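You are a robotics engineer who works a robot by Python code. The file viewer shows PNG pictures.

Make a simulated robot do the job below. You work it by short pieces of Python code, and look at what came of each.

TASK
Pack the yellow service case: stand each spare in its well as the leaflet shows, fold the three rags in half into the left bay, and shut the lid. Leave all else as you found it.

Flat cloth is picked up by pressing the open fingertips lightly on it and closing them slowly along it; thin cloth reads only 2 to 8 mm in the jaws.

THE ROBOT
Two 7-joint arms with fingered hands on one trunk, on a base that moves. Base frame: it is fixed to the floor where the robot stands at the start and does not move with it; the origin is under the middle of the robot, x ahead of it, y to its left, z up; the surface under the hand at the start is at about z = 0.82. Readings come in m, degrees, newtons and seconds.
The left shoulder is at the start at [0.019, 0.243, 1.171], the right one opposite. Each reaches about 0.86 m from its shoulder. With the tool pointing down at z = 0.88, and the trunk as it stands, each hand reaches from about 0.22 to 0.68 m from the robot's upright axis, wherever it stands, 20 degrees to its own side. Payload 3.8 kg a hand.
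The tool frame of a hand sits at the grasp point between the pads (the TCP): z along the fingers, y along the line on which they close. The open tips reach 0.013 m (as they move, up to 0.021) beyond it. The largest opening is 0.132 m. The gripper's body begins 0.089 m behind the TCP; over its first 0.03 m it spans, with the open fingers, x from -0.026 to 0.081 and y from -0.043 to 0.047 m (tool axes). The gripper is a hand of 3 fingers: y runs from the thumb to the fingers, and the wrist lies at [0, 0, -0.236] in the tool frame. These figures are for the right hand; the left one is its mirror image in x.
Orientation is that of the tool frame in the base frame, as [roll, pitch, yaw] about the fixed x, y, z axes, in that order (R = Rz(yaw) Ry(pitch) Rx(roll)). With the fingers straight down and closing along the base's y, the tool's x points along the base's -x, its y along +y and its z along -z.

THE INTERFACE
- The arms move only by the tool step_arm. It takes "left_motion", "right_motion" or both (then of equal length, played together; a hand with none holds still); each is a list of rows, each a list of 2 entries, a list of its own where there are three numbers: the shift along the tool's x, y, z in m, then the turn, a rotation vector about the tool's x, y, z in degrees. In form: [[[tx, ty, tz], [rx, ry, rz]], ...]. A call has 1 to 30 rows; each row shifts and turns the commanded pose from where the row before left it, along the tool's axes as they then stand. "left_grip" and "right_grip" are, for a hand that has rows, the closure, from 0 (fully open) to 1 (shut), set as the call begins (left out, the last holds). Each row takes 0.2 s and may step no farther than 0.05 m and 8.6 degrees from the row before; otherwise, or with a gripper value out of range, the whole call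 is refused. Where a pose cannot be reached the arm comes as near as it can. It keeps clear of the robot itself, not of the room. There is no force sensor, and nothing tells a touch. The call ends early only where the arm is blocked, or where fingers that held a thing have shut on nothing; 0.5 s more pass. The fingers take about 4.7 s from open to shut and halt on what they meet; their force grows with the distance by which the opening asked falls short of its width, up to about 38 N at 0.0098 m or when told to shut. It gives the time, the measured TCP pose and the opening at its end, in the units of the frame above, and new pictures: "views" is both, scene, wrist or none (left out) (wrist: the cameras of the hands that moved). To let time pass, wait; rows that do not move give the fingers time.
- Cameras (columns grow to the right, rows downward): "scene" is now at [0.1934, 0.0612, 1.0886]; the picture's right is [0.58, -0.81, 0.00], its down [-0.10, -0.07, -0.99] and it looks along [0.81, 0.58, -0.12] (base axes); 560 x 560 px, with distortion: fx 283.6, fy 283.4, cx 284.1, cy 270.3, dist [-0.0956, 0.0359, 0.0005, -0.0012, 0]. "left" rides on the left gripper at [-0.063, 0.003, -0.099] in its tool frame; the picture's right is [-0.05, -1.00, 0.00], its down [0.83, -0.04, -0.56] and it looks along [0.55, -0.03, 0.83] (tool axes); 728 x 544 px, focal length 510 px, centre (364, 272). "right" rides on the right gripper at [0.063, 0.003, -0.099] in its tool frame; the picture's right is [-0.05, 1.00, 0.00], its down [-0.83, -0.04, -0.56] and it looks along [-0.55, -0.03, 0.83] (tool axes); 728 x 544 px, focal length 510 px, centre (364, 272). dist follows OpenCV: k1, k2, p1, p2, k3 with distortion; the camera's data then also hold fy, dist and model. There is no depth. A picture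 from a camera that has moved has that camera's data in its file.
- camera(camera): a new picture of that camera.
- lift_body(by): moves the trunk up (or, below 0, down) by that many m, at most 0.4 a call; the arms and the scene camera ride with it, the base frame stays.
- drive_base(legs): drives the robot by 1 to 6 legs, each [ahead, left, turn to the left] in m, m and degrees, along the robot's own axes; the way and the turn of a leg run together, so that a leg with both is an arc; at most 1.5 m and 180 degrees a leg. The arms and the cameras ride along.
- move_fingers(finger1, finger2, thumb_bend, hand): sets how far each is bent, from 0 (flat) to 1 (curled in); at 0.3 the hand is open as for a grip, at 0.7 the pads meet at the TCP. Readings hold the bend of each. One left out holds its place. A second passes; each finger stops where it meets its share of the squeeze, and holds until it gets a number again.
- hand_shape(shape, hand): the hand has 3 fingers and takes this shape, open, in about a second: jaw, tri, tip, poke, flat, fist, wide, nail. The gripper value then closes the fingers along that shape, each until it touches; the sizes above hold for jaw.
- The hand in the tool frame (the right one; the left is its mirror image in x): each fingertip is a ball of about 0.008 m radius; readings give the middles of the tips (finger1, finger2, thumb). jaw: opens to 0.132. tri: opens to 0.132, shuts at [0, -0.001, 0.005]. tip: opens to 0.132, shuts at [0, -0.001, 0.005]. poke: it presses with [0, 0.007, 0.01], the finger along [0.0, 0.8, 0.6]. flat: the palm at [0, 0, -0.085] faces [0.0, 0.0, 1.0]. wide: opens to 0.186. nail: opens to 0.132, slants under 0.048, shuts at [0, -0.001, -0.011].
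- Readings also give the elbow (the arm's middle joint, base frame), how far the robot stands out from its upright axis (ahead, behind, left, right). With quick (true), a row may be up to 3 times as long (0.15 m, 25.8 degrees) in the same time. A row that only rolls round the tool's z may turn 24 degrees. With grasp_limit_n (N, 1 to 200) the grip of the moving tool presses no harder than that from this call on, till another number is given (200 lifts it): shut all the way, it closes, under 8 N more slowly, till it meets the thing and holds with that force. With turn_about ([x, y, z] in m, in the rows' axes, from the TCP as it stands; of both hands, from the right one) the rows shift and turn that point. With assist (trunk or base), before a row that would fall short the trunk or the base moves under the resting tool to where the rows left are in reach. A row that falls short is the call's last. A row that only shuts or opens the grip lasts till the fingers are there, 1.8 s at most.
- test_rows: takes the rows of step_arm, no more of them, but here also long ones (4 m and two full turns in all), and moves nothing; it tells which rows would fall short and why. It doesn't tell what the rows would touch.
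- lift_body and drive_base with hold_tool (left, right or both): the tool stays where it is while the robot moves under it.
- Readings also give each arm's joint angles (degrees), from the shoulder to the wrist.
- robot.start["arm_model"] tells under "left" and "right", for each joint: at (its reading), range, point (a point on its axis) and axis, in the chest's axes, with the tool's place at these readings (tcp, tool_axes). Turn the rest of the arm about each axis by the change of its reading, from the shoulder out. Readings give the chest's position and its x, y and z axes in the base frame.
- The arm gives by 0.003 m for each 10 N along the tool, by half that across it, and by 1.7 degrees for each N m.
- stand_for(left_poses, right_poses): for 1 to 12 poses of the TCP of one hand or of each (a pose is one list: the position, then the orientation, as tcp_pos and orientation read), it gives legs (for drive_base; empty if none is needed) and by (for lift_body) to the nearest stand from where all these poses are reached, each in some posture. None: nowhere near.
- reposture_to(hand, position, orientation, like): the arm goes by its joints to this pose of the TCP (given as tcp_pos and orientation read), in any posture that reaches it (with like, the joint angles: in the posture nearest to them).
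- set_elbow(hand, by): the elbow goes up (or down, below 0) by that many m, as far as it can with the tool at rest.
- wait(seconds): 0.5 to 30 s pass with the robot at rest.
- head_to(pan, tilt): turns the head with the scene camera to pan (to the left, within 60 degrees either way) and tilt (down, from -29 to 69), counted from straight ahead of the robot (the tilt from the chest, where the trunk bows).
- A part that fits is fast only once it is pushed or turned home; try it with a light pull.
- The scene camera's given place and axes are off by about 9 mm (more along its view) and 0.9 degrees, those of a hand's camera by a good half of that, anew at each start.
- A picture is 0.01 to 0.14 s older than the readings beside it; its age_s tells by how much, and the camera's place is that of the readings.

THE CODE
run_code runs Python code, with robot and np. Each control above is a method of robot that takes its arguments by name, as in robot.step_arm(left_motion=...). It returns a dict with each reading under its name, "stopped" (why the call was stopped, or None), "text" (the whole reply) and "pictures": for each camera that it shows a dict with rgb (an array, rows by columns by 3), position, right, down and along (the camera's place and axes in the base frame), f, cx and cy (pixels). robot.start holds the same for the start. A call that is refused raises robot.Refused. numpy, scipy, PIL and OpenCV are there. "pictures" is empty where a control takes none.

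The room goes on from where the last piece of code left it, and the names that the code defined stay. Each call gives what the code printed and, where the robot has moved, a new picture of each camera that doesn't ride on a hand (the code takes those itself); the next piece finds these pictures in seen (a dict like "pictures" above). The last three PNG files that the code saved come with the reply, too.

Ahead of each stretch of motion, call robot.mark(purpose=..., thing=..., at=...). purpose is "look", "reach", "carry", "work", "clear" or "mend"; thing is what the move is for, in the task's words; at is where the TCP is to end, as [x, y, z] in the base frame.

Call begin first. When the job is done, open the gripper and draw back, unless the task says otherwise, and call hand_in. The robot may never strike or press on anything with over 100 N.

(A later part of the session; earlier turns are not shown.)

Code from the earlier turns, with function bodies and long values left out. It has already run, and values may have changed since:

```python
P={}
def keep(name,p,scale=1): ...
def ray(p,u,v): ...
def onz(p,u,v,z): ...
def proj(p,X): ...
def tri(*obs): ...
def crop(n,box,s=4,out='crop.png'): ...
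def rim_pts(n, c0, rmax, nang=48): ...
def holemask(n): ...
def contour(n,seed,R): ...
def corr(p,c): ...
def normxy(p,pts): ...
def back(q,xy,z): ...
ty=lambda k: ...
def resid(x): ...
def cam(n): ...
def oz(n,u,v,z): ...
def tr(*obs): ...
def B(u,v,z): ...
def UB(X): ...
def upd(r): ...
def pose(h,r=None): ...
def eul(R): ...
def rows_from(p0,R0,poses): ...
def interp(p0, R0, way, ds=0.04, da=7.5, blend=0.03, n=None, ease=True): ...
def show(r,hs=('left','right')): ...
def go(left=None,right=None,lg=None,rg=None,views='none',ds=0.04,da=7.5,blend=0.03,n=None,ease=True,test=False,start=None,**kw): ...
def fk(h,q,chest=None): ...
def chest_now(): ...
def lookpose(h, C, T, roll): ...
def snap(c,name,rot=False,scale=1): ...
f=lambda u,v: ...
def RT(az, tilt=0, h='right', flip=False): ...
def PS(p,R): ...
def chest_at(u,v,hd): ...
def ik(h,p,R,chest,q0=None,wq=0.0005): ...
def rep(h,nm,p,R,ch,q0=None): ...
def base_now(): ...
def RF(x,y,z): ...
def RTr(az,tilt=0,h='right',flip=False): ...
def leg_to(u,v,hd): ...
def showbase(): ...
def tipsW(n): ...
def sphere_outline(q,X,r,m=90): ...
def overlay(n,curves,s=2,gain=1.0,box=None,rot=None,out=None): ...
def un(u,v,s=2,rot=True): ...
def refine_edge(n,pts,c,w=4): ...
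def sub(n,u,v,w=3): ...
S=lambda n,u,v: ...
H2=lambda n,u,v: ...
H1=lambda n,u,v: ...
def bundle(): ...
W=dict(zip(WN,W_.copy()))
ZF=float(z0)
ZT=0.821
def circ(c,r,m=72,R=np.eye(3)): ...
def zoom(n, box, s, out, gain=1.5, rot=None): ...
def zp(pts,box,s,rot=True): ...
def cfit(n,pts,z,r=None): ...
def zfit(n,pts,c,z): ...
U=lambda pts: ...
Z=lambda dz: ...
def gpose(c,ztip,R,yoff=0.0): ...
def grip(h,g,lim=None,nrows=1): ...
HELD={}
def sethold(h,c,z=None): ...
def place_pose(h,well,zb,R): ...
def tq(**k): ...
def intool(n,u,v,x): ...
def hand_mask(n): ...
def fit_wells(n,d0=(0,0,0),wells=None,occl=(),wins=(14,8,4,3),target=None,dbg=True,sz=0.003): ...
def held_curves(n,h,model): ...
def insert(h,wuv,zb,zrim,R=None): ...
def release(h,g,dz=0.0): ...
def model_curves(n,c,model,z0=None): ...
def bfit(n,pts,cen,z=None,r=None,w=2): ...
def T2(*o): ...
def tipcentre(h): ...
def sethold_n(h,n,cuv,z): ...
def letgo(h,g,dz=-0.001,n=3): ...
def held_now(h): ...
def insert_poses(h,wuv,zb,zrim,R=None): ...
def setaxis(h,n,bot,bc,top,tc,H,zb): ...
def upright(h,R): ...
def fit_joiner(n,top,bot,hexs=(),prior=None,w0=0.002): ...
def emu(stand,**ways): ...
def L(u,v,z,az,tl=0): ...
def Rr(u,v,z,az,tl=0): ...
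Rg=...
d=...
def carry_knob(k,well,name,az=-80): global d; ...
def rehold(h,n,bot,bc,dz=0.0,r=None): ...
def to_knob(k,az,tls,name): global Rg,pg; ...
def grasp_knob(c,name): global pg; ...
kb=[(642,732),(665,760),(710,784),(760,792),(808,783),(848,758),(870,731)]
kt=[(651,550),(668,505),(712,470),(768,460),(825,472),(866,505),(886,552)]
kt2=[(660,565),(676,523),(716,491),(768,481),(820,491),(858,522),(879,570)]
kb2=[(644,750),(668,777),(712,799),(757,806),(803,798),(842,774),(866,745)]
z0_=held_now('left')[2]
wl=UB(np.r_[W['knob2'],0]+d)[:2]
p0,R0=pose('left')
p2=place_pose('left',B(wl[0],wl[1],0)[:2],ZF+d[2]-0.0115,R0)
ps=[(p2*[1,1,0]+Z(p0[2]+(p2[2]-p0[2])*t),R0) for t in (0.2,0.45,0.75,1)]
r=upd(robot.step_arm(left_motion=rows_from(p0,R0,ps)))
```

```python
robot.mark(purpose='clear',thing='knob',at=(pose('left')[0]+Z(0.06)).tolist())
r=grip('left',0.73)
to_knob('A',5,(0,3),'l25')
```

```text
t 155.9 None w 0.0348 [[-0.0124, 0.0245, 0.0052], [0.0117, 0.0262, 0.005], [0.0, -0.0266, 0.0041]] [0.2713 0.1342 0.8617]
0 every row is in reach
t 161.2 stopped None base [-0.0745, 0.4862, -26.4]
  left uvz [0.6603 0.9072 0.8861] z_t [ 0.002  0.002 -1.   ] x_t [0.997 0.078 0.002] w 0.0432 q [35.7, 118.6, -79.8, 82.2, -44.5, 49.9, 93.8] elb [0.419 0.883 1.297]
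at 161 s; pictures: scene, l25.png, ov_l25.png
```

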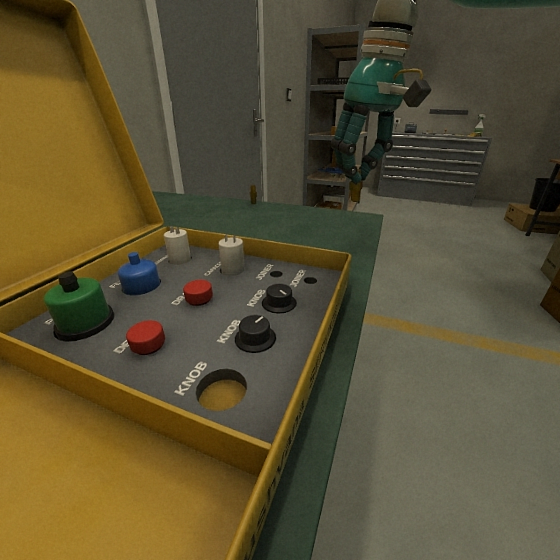

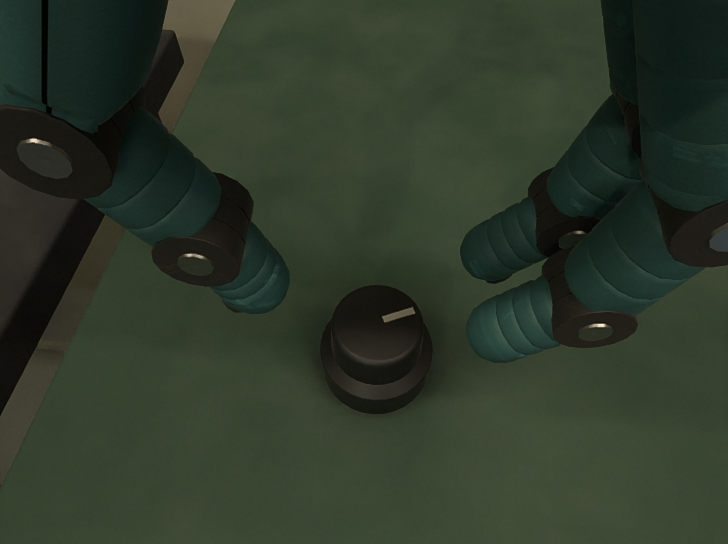

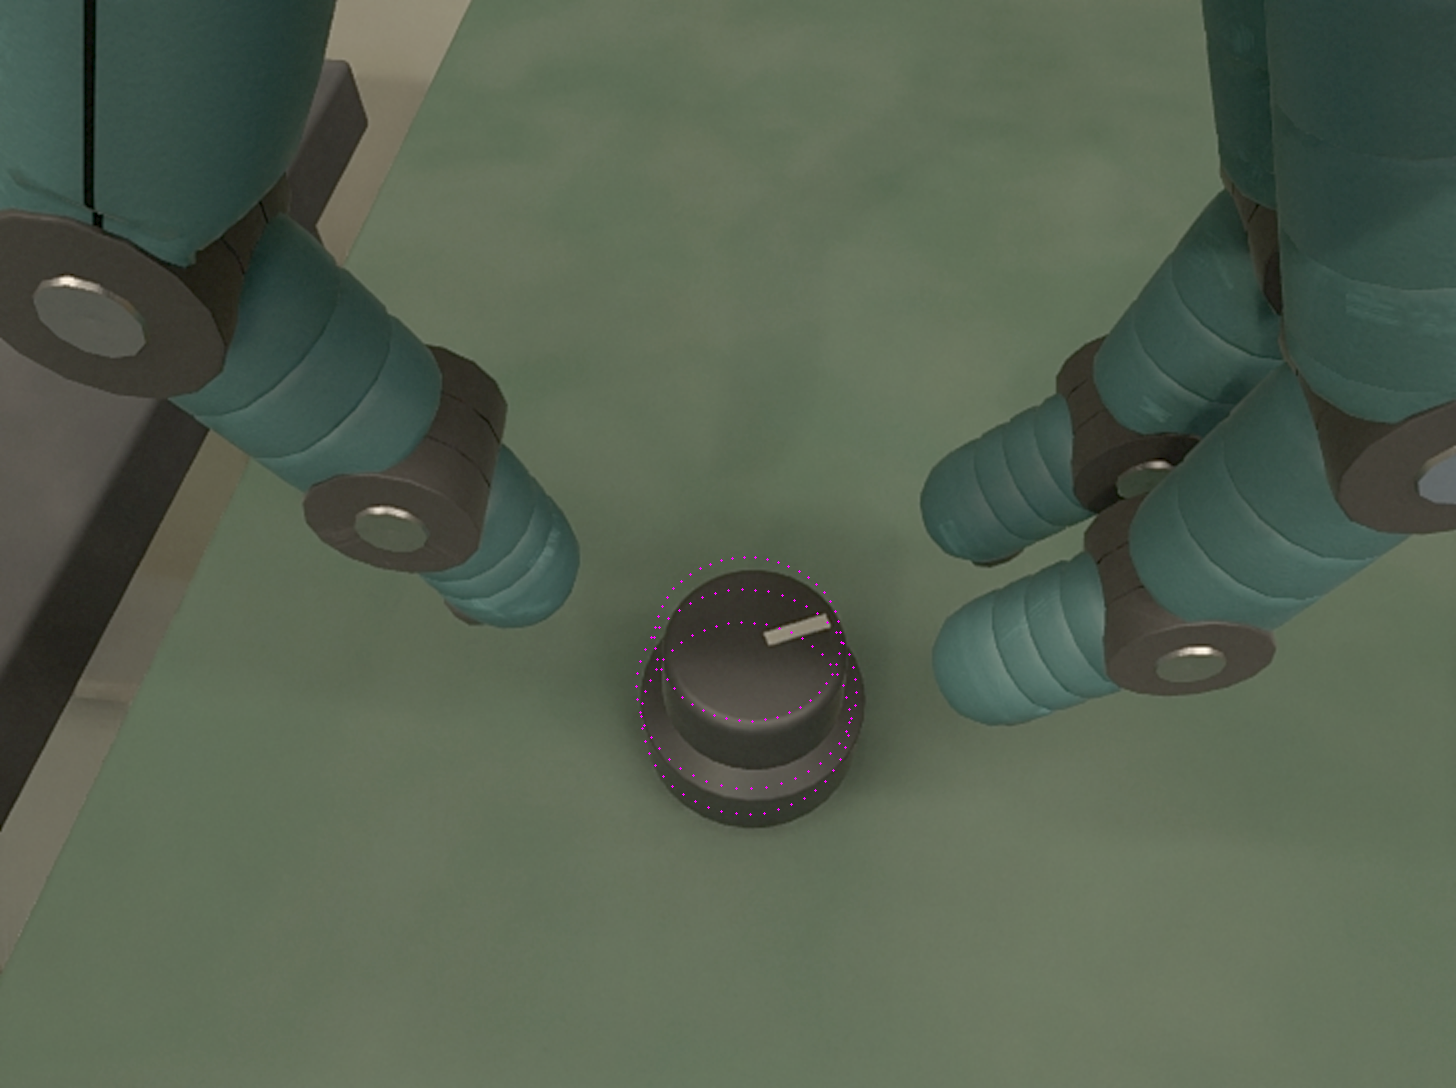

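```python
c=bfit('l25',[(652,762),(677,799),(712,820),(752,828),(795,820),(832,796),(856,757)],(753,732))
pg=gpose(c,ZT+0.0222,Rg,0.001)
r=go(left=[(pg+Z(0.018),Rg),(pg,Rg)],ds=0.02,blend=0.01)
r=grip('left',1.0,11); tipcentre('left')
_=snap('left','l26',rot=True); overlay('l26',[],gain=1.8);
```

```text
l25 uv [0.6672 0.9073] r 0.0187 e 0.0
t 162.2 stopped None base [-0.0744, 0.4862, -26.4]
  left uvz [0.667  0.9087 0.8485] z_t [ 0.003  0.004 -1.   ] x_t [0.996 0.087 0.003] w 0.0432 q [34.2, 113.2, -80.5, 78.6, -44.5, 47.1, 93.8] elb [0.435 0.882 1.271]
t 163.7 None w 0.0218 [[-0.0126, 0.0208, 0.0049], [0.0126, 0.0197, 0.0054], [0.0, -0.0174, 0.0031]] [0.667  0.9085 0.8488]
tip circle [-0.0007  0.0035] 0.012950089217599686 [0.6666 0.9049 0.8438]
at 164 s; pictures: scene, l26.png, ov_l26.png
```

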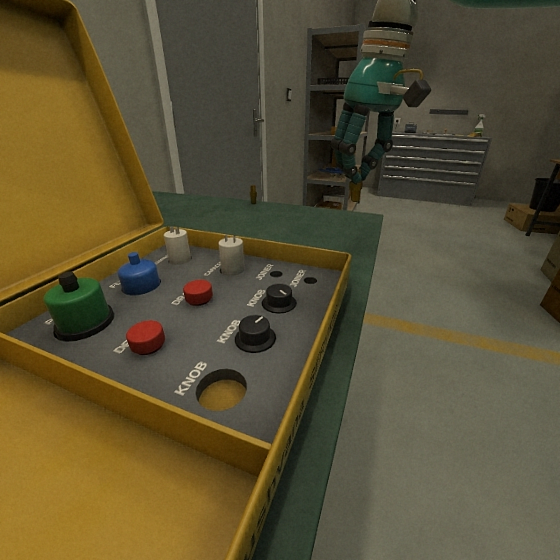

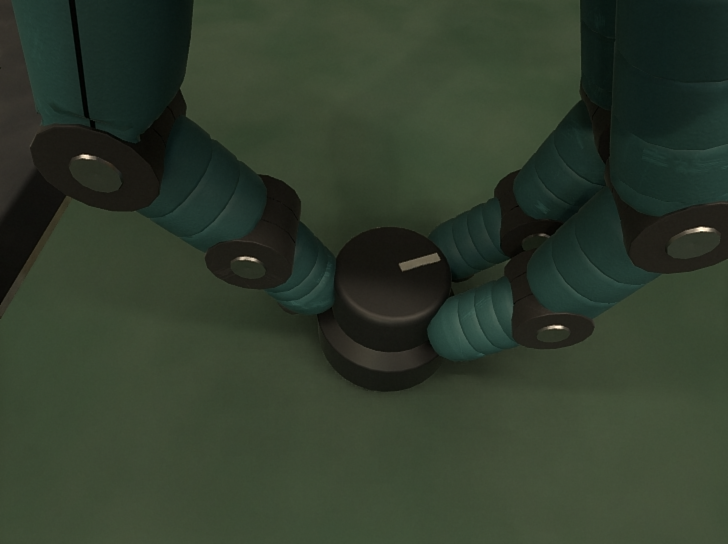

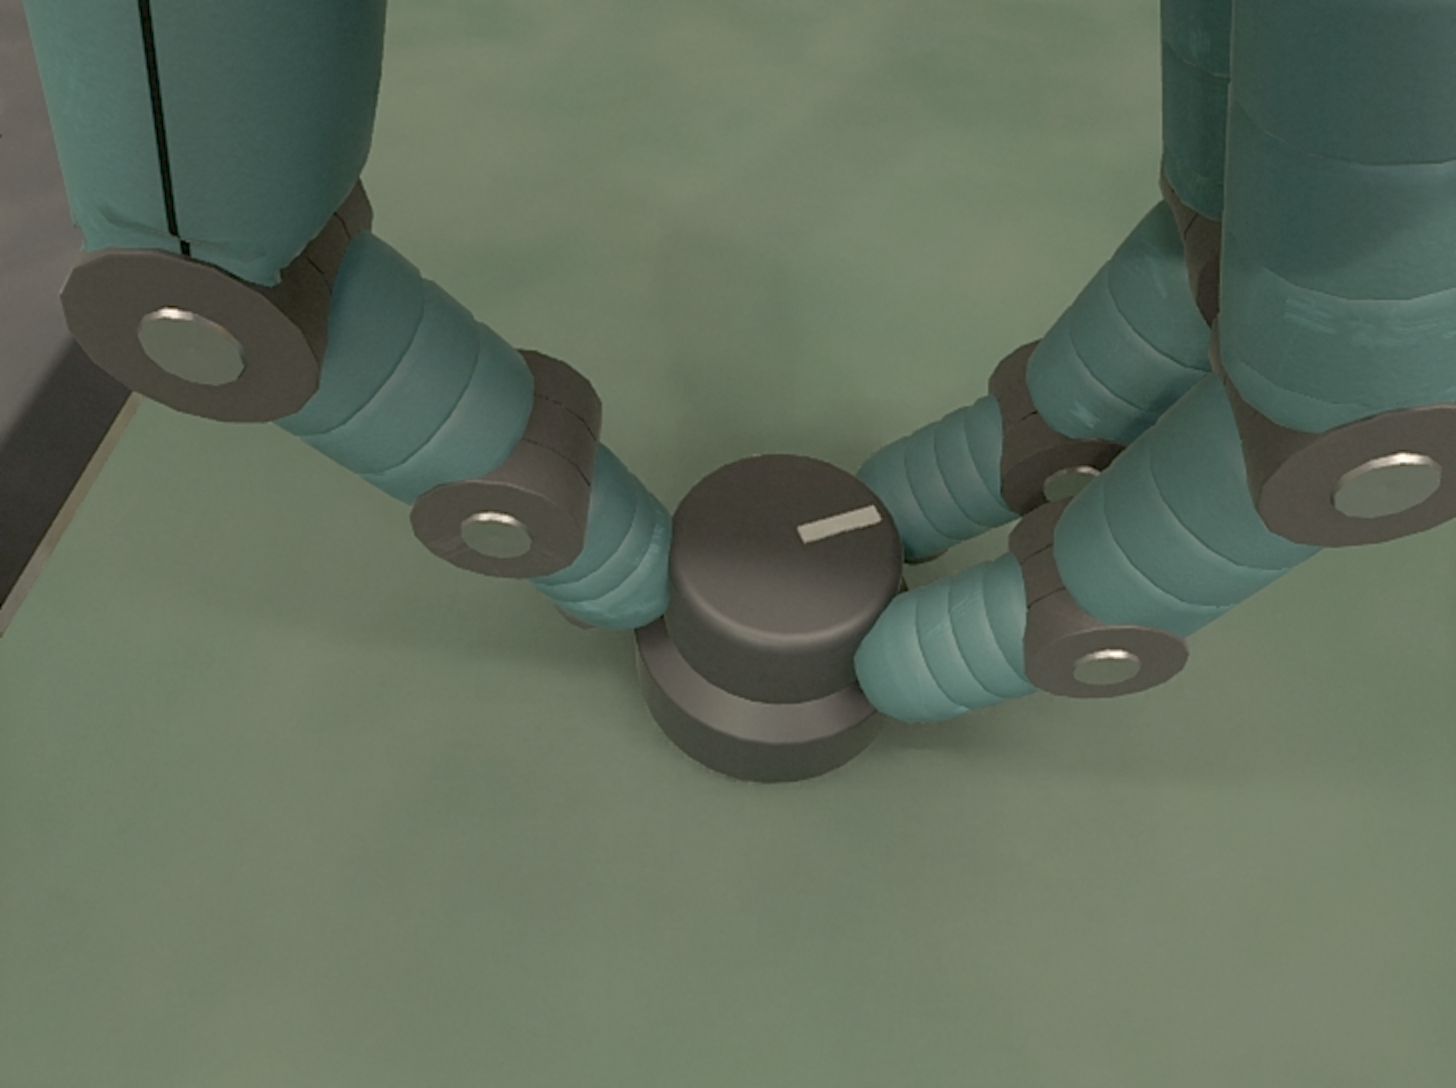

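```python
kb=[(655,720),(679,750),(724,774),(773,782),(820,774),(858,750),(880,722)]; kt=[(670,545),(686,500),(727,465),(781,454),(838,466),(881,500),(903,548)]
setaxis('left','l26',kb,(772,670),kt,(786,548),0.0288,ZT)
DL=B(-0.0005,0.0027,-0.0015)
carry_knob('A','knob1','l27',az=-85)
```

```text
l26 uv [0.6677 0.9062] r 0.0187 e 0.0001
l26 uv [0.6681 0.9053] r 0.0141 e 0.0003
{'o': array([0.0003, 0.0025, 0.0278]), 'a': array([ 0.0176,  0.0285, -0.9994])} lean 2.0
every row is in reach
t 168.6 stopped None base [-0.0744, 0.4862, -26.4]
  left uvz [0.2775 0.1981 0.8837] z_t [-0.031 -0.024 -0.999] x_t [ 0.092 -0.996  0.021] w 0.0211 q [82.1, 19.0, -65.8, 97.5, -106.4, 95.6, 136.8] elb [0.459 0.445 1.088]
l27 shift uvz mm [-1.4  2.8 -1.6] {'knob1': 7, 'join1': 48, 'join2': 48}
held bottom [0.2742 0.1968 0.856 ] lean 0.3
at 169 s; pictures: scene, l27.png, ov_l27.png
```

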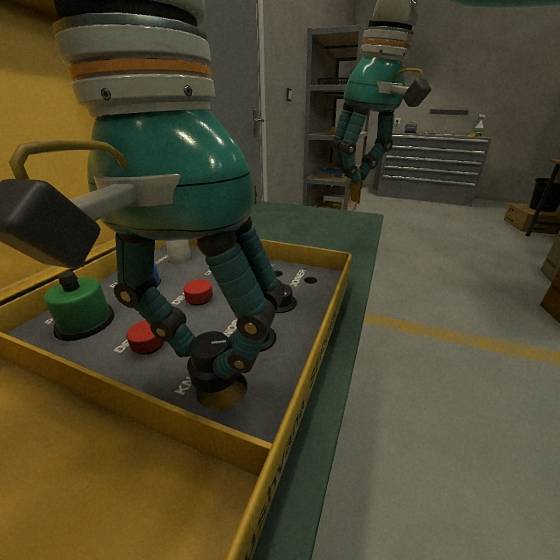

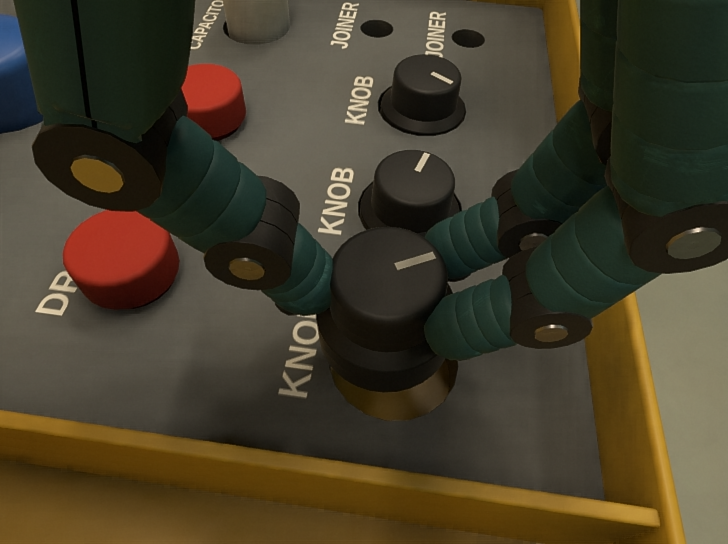

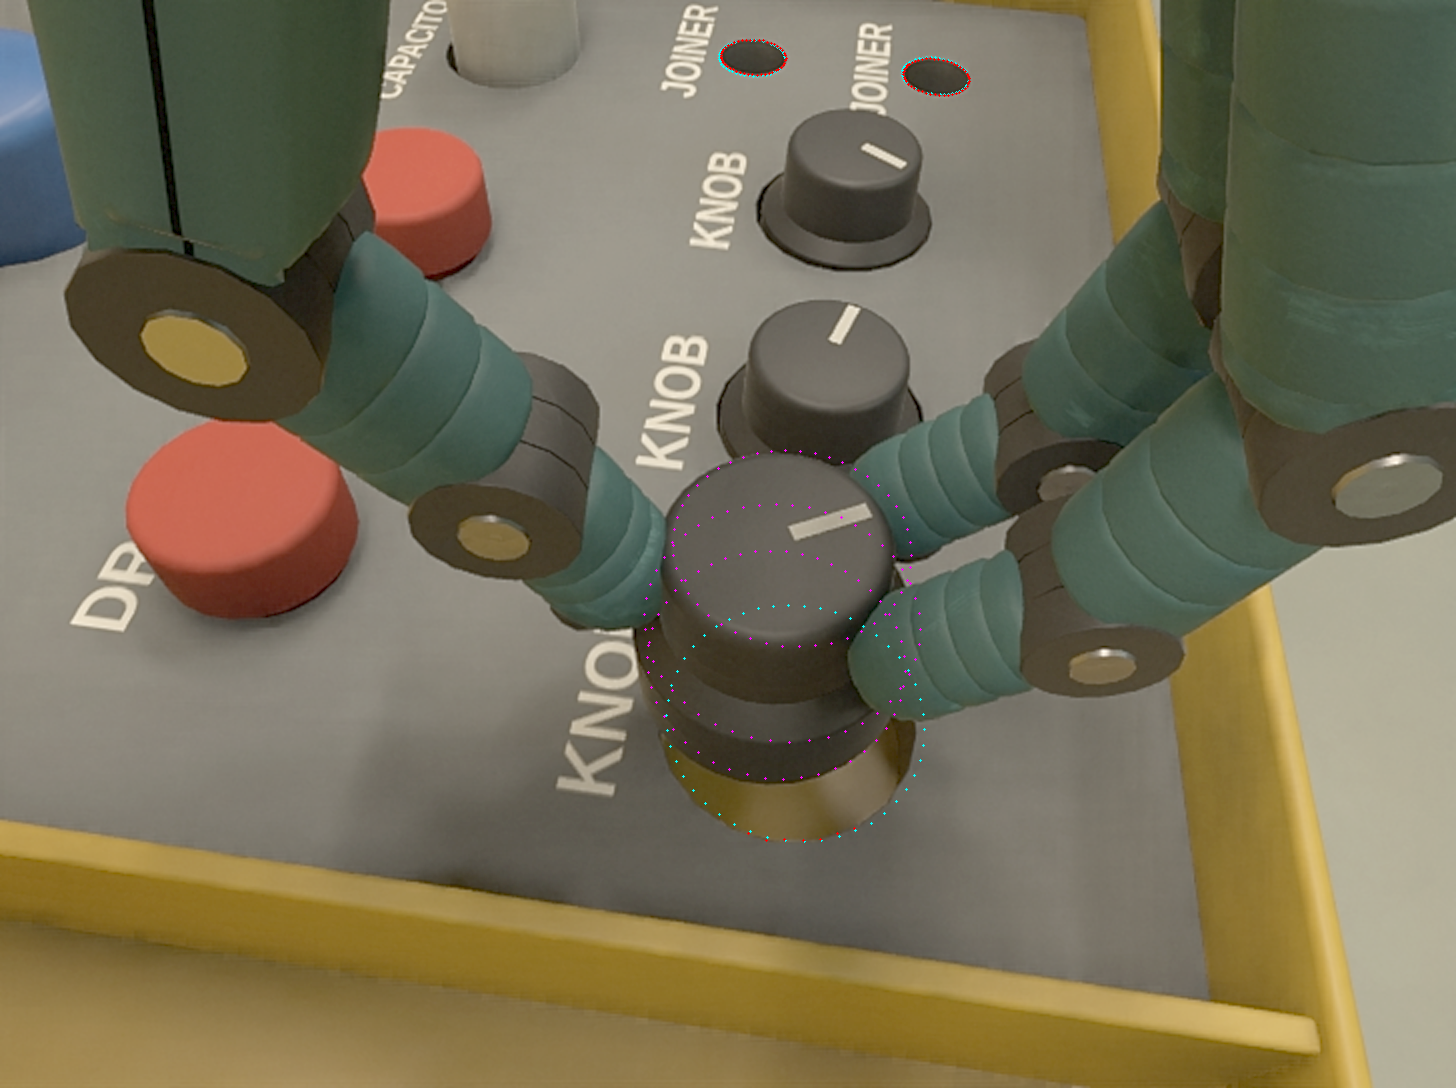

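```python
c=bfit('l27',[(661,745),(680,787),(715,820),(755,837),(790,841),(835,834),(878,809),(906,771),(915,730)],(788,720),ZF-0.0016)
rehold('left','l27',[(655,721),(679,751),(724,775),(770,783),(818,775),(856,751),(878,723)],(770,670),0,0.0188)
r=insert('left',UB(np.r_[c,0])[:2],ZF-0.0016-0.011,ZF-0.0016)
_=snap('left','l28',rot=True); overlay('l28',[],gain=1.8);
_=snap('right','r18',rot=True); zoom('r18',(230,180,530,420),4,'z1.png',1.8)
```

```text
l27 uv [0.2713 0.198 ] r 0.0202 e 0.0002
l27 uv [0.2754 0.1981] r 0.0184 e 0.0001
l27 uv [0.2755 0.1975] r 0.0188 e 0.0002
t 169.8 stopped None base [-0.0744, 0.4862, -26.4]
  left uvz [0.2739 0.1982 0.8572] z_t [-0.031 -0.026 -0.999] x_t [ 0.092 -0.995  0.023] w 0.0218 q [80.0, 18.2, -68.1, 96.5, -108.9, 93.3, 136.4] elb [0.456 0.447 1.074]
want [0.2734 0.1985 0.8573] bottom at [0.2719 0.1977 0.8295]
at 170 s; pictures: scene, ov_l28.png, r18.png, z1.png
```

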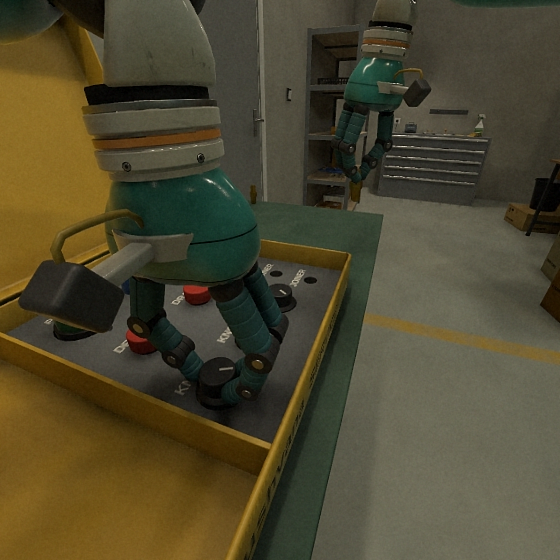

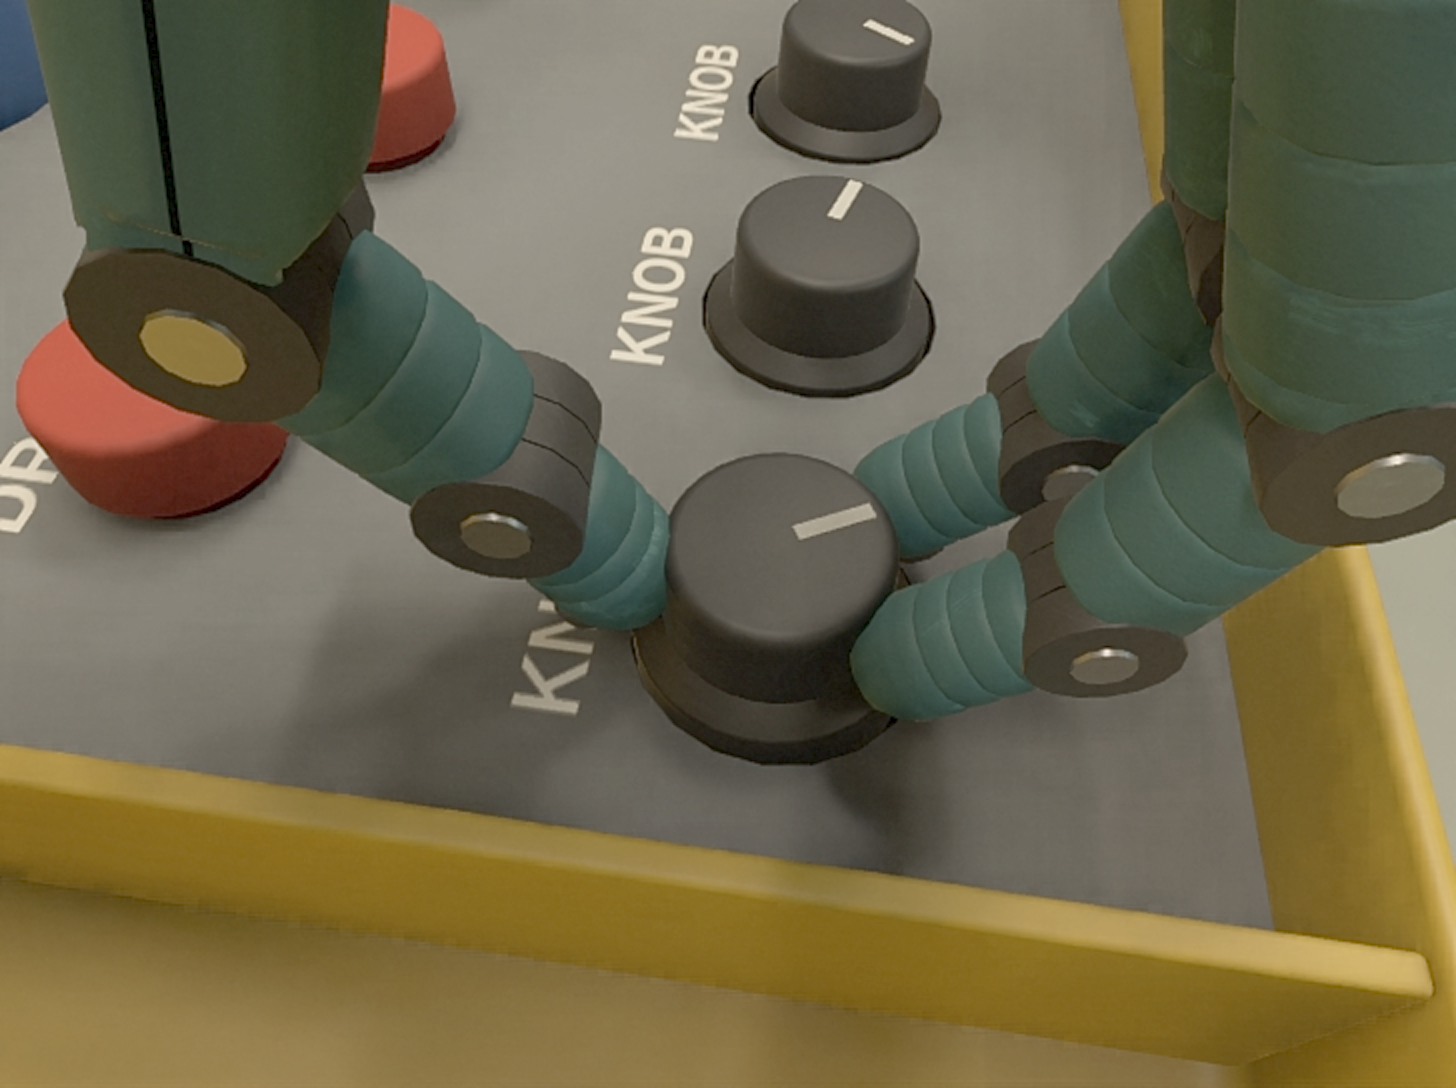

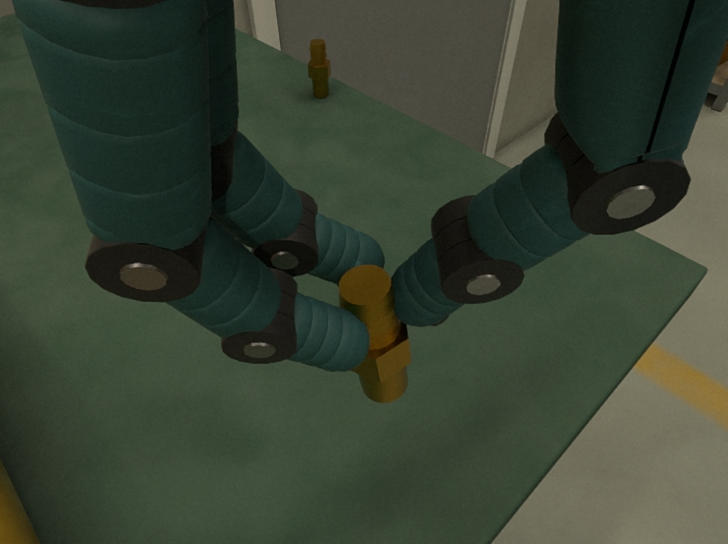

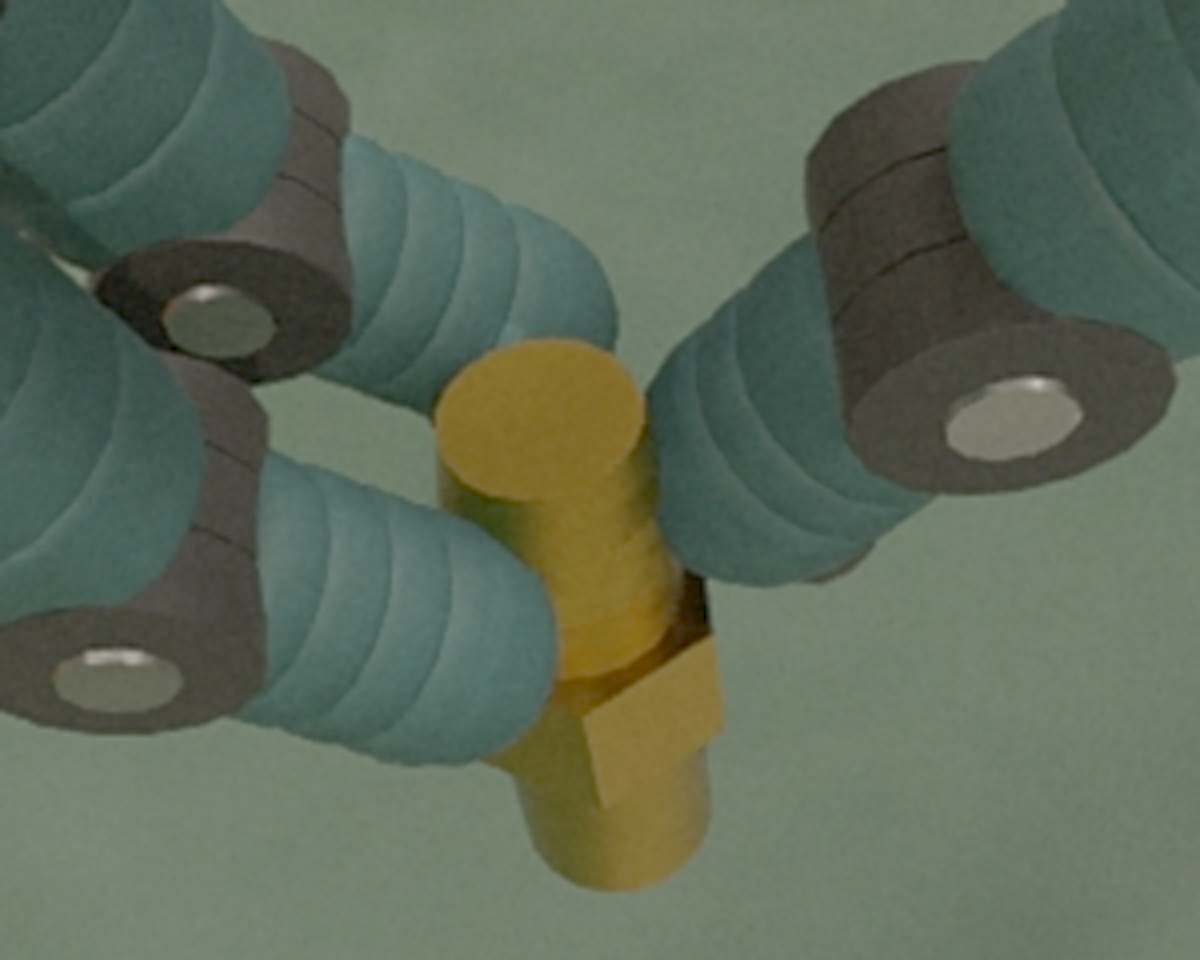

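```python
bx=np.array([230,180,530,420])
JT=[(436,425),(462,371),(508,344),(558,338),(612,353),(644,408),(608,470),(528,498),(462,476)]; JB=[(530,840),(555,872),(585,886),(615,890),(655,880),(688,856),(709,815)]
def jfit(n,JT,tc,JB,bc,hexs):
    top=refine_edge(n,zp(JT,bx,4),zp([tc],bx,4)[0],1); bot=refine_edge(n,zp(JB,bx,4),zp([bc],bx,4)[0],1.2)
    return fit_joiner(n,top,bot,[(zp([a],bx,4)[0],z) for a,z in hexs],prior=0.0138)
HX=[((584,716),.030),((712,636),.030),((604,806),.0178),((724,731),.0178)]
J=jfit('r18',JT,(540,418),JB,(615,808),HX); print(J); HELD['right']=J
robot.mark(purpose='clear',thing='knob',at=(pose('left')[0]+Z(0.06)).tolist())
r=grip('left',0.73)
DR=B(0.0003,-0.0013,0.0027)
Rw=upright('right',RT(-20,8)); pw=place_pose('right',W['join1']+DR[:2],ZF+0.015,Rw)
wayR=[(pw+B(-0.01,-0.03,0.055),Rw),(pw,Rw)]
p,R=pose('left')
wayL=[(p+Z(0.06),R),(B(0.37,0.33,0.94),RT(-78,0,'left')),(B(0.445,0.50,0.97),RT(-62,0,'left')),(B(0.50,0.62,1.02),RT(-40,0,'left'))]
print(tq(left=wayL,right=wayR,blend=0.025),UB(Rw[:,2]))
```

```text
bottom [ 0.2247 -0.1517  0.9161] axis [0.059 0.107 0.992] lean 7.0 rms 0.94 tips r [0.0141 0.0126 0.014 ] h [0.0376 0.042  0.039 ]
{'o': array([ 0.0065, -0.0018,  0.0431]), 'a': array([-0.1483,  0.1182, -0.9818])}
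t 171.0 None w 0.0369 [[-0.0118, 0.0246, 0.0053], [0.0125, 0.0267, 0.0058], [0.0, -0.0265, 0.0041]] [0.2738 0.1983 0.8577]
(True, 'every row is in reach') [ 0.1802  0.0586 -0.9819]
at 171 s; pictures: scene
```

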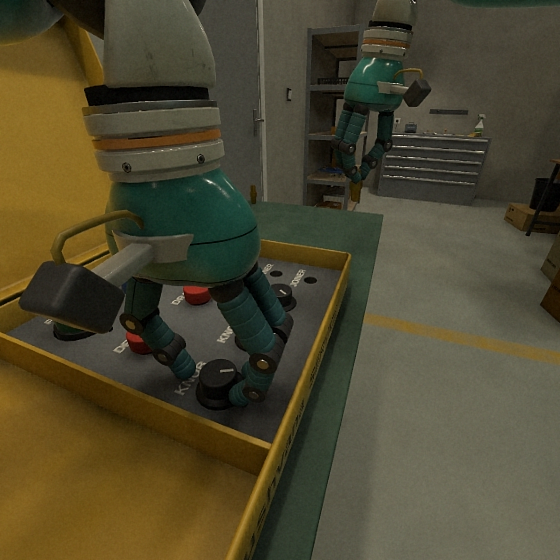

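```python
wayL=[(p+Z(0.06),R),(B(0.37,0.33,0.94),RT(-88,0,'left')),(B(0.44,0.46,0.96),RT(-95,0,'left')),(B(0.485,0.535,0.98),RT(-105,0,'left'))]
ok,tx=tq(left=wayL,right=wayR,blend=0.025); print(tx)
if ok:
    robot.mark(purpose='carry',thing='joiner',at=place_pose('right',W['join1'],0.834,Rw).tolist())
    r=go(left=wayL,right=wayR,blend=0.025)
    _=snap('right','r19',rot=True)
    d,cv=fit_wells('r19',d0=DR,wells=['join1','join2'],occl=[[(670,520),(820,520),(822,770),(800,800),(768,812),(735,800),(712,760)]],target='join1')
    _=overlay('r19',cv+held_curves('r19','right',[(0,.00743),(.048,.0066)]),gain=1.7)
```

```text
every row is in reach
t 174.0 stopped None base [-0.0744, 0.4862, -26.4]
  left uvz [0.4847 0.5349 0.9816] z_t [-0.004  0.005 -1.   ] x_t [-0.261 -0.965 -0.003] w 0.0367 q [60.0, 97.9, -43.7, 135.6, -79.6, 85.2, 80.9] elb [0.487 0.832 1.239]
  right uvz [0.2981 0.0042 0.9006] z_t [ 0.177  0.062 -0.982] x_t [-0.924  0.355 -0.144] w 0.0044 q [63.2, 56.3, -44.8, 97.4, 77.4, -88.2, -61.4] elb [-0.04  -0.023  1.094]
r19 shift uvz mm [0.8 0.2 3.2] {'join1': 29, 'join2': 24}
held bottom [0.2992 0.0075 0.8571] lean 0.3
at 174 s; pictures: scene, r19.png, ov_r19.png
```

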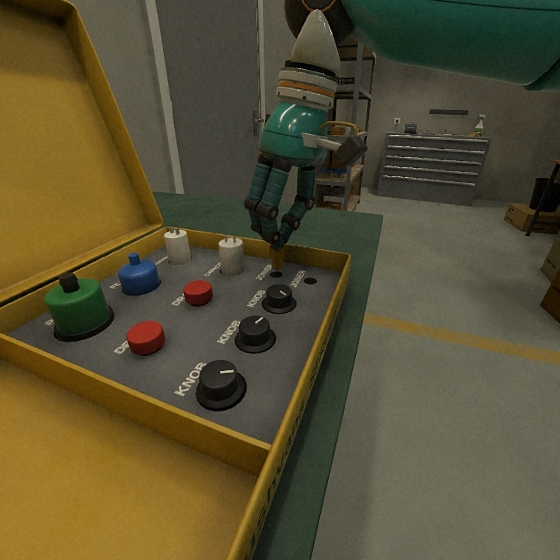

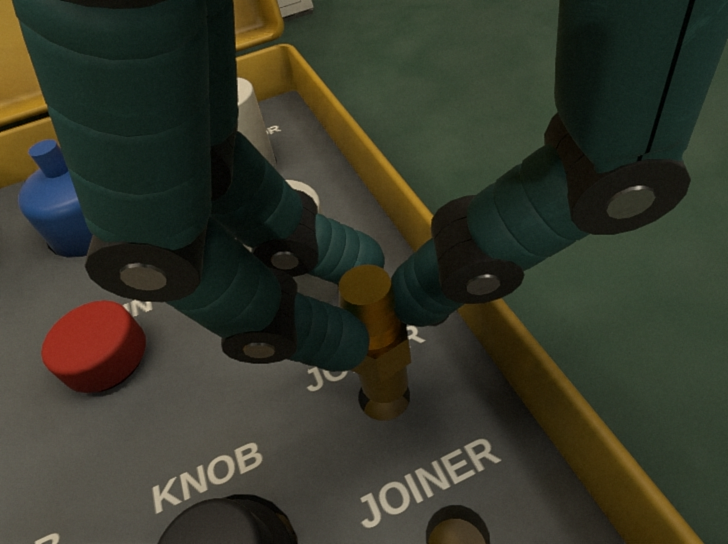

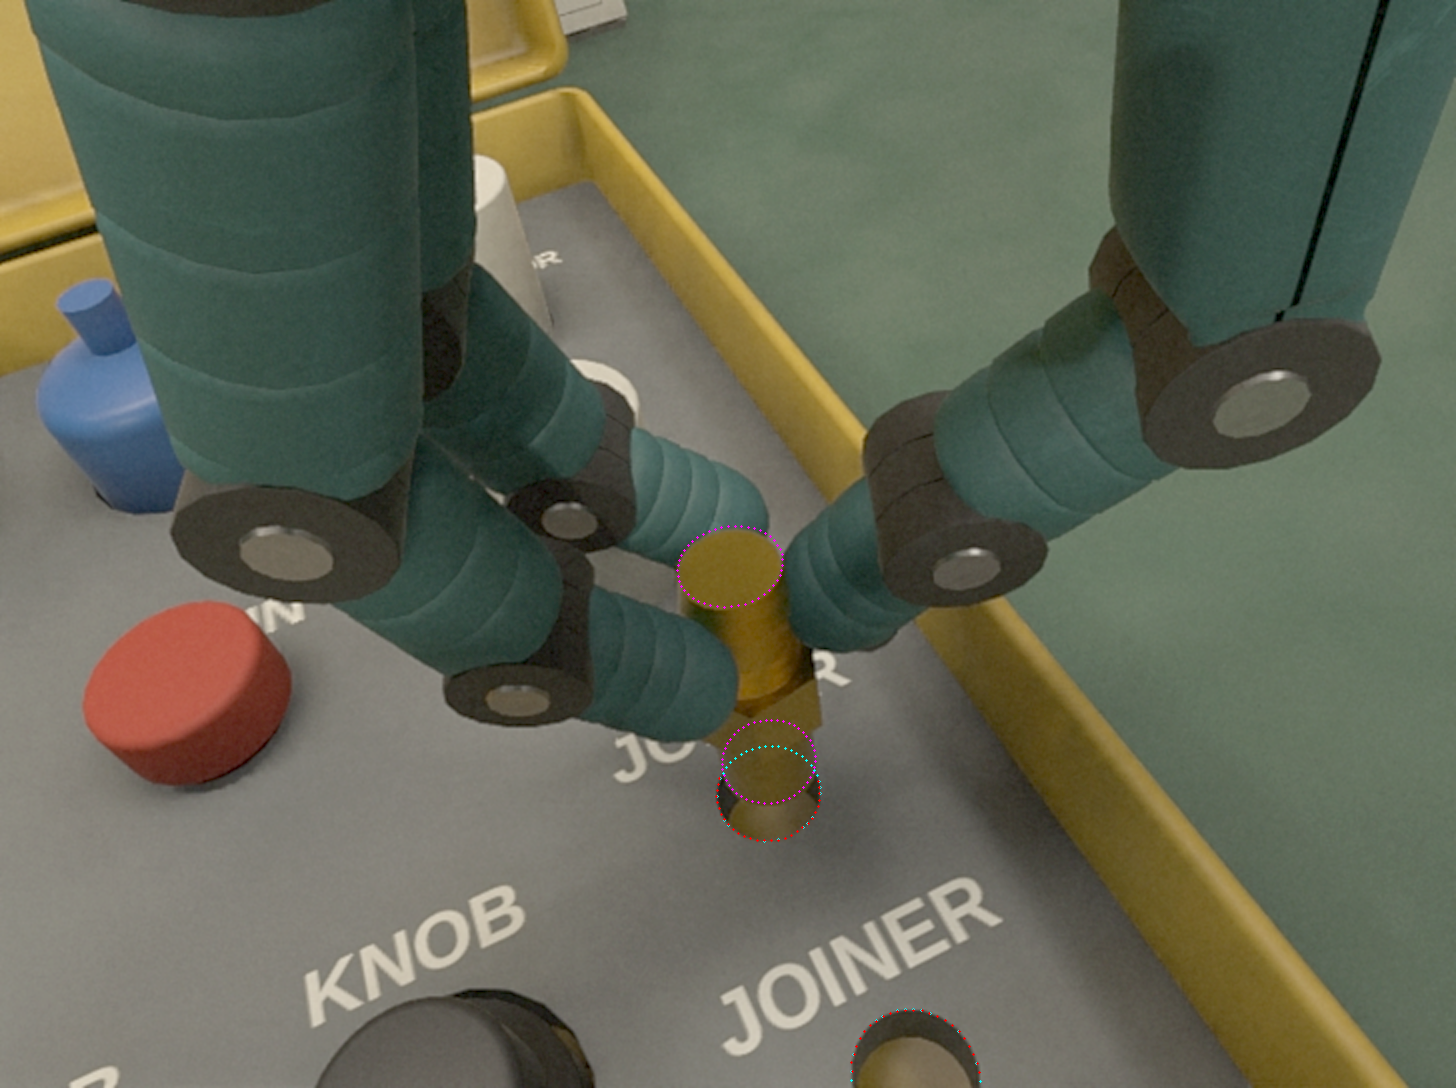

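```python
imgs=[robot.camera(camera='scene')['pictures']['scene'] for _ in range(3)]
P['s8']=dict(imgs[0]); P['s8']['rgb']=np.mean([i['rgb'] for i in imgs],0).astype(np.uint8)
q=cam('s8'); o=held_now('right'); wc=np.r_[W['join1'],ZF]+d
print('predicted offset joiner - well (px)',proj(q,o)-proj(q,wc),proj(q,wc))
cv=[(proj(q,circ(o,.00743,24)),(255,0,255)),(proj(q,circ(wc,.0087,24)),(0,255,255))]
_=overlay('s8',cv,s=20,gain=2.0,box=(255,240,300,285))
```

```text
predicted offset joiner - well (px) [[ 0.8847 -7.8092]] [[275.0754 272.0567]]
at 174 s; pictures: ov_s8.png
```

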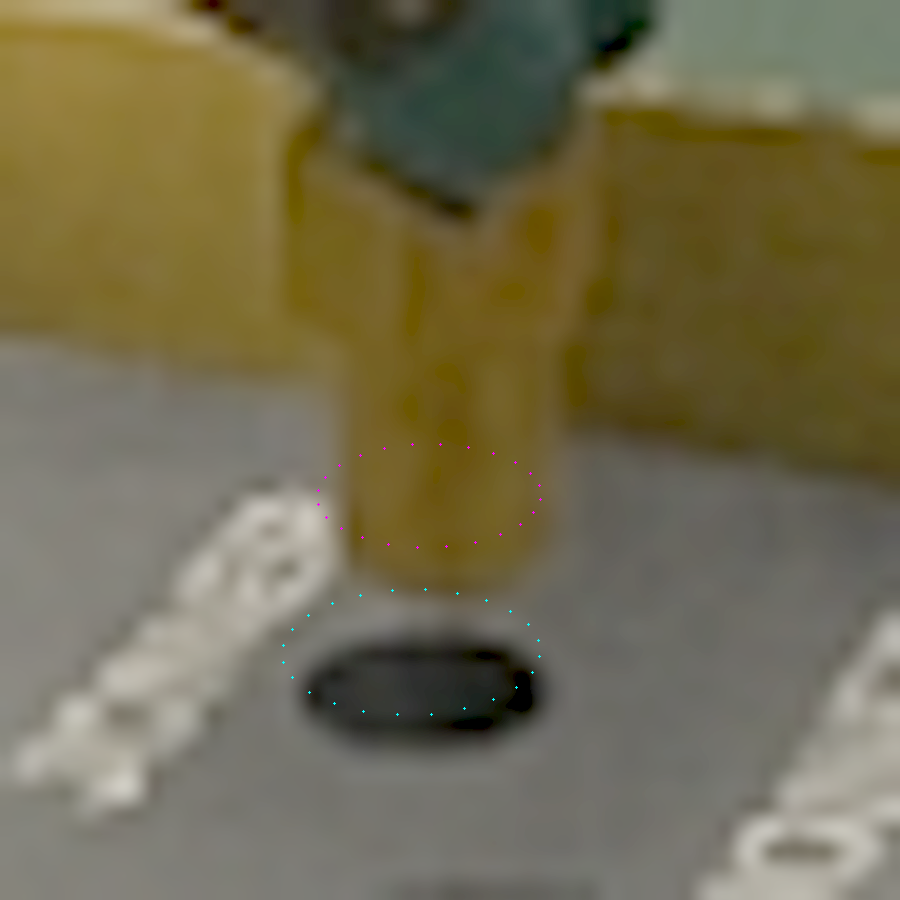

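```python
wl=UB(np.r_[W['join1'],0]+d)[:2]+[0.0002,0]; print(wl)
r=insert('right',wl,ZF+d[2]-0.0115,ZF+d[2])
_=snap('right','r20',rot=True); zoom('r20',(230,180,530,420),4,'z1.png',1.8)
```

```text
[0.3005 0.0084]
t 175.5 stopped None base [-0.0744, 0.4862, -26.4]
  right uvz [0.2994 0.0045 0.8782] z_t [ 0.177  0.062 -0.982] x_t [-0.924  0.355 -0.144] w 0.0044 q [62.1, 55.7, -46.8, 96.3, 76.1, -85.4, -62.0] elb [-0.04  -0.021  1.087]
want [0.2994 0.005  0.8774] bottom at [0.3005 0.0078 0.8347]
at 175 s; pictures: scene, r20.png, z1.png
```

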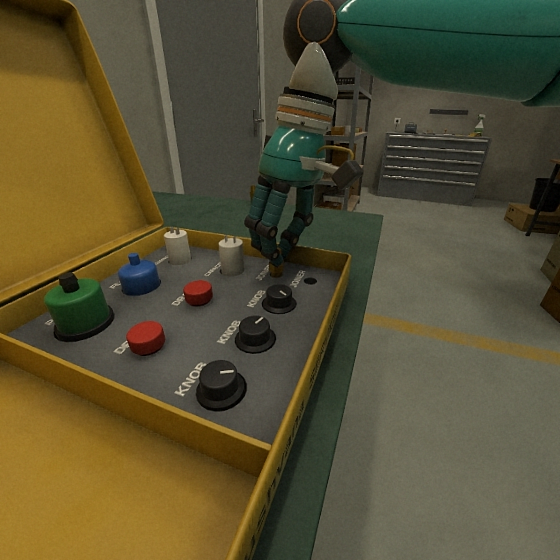

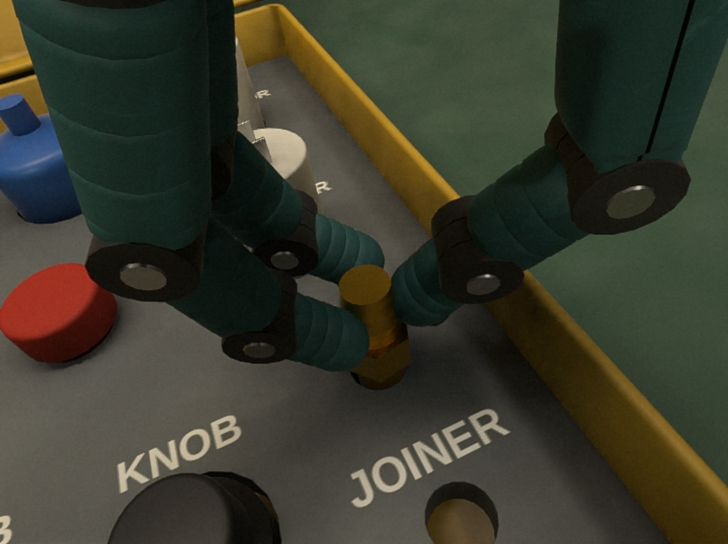

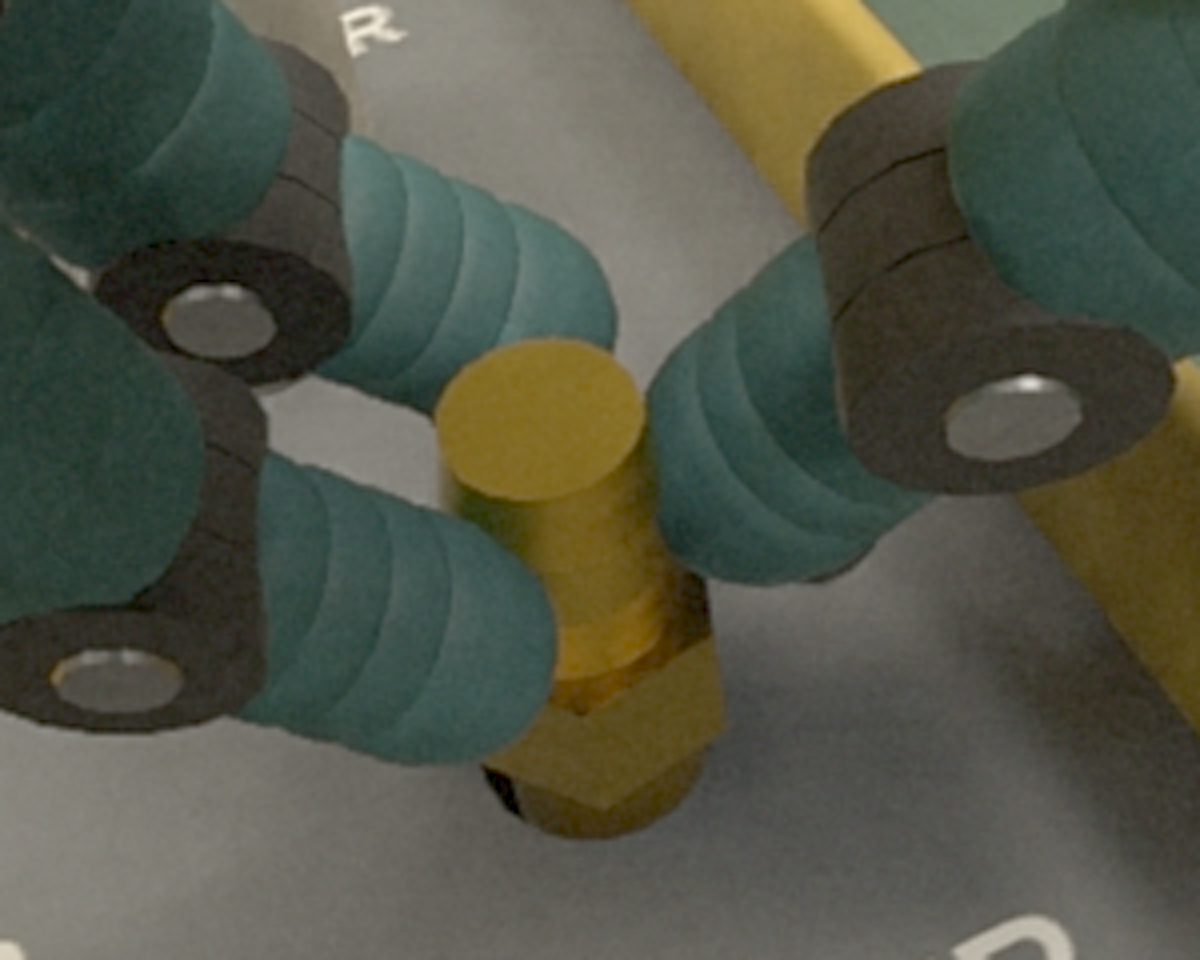

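```python
robot.mark(purpose='clear',thing='joiner',at=(pose('right')[0]+Z(0.06)).tolist())
letgo('right',0.82,dz=-0.001,n=4)
_=snap('right','r21',rot=True)
p,R=pose('right'); pe=RF(0.42,-0.36,0.96); print(UB(pe))
r=go(right=[(p+Z(0.06),R),(pe,RTr(-20,0))],blend=0.02)
for st in [(0.03,0.24,0),(0.03,0.27,10),(0.03,0.20,-5)]:
    print(st,emu(st,right=[Rr(0.50,-0.355,0.91,-35),Rr(0.52,-0.37,0.87,-35)]))
```

```text
open 0.0224 None
[ 0.1319 -0.0568  0.96  ]
t 178.8 stopped None base [-0.0744, 0.4862, -26.4]
  right uvz [ 0.1316 -0.0565  0.9595] z_t [ 0.005 -0.001 -1.   ] x_t [-0.498  0.867 -0.003] w 0.0229 q [54.3, 81.1, -35.6, 109.4, 89.4, -95.9, -30.1] elb [-0.165 -0.026  1.164]
(0.03, 0.24, 0) every row is in reach
(0.03, 0.27, 10) every row is in reach
(0.03, 0.2, -5) every row is in reach
at 179 s; pictures: scene, r21.png
```

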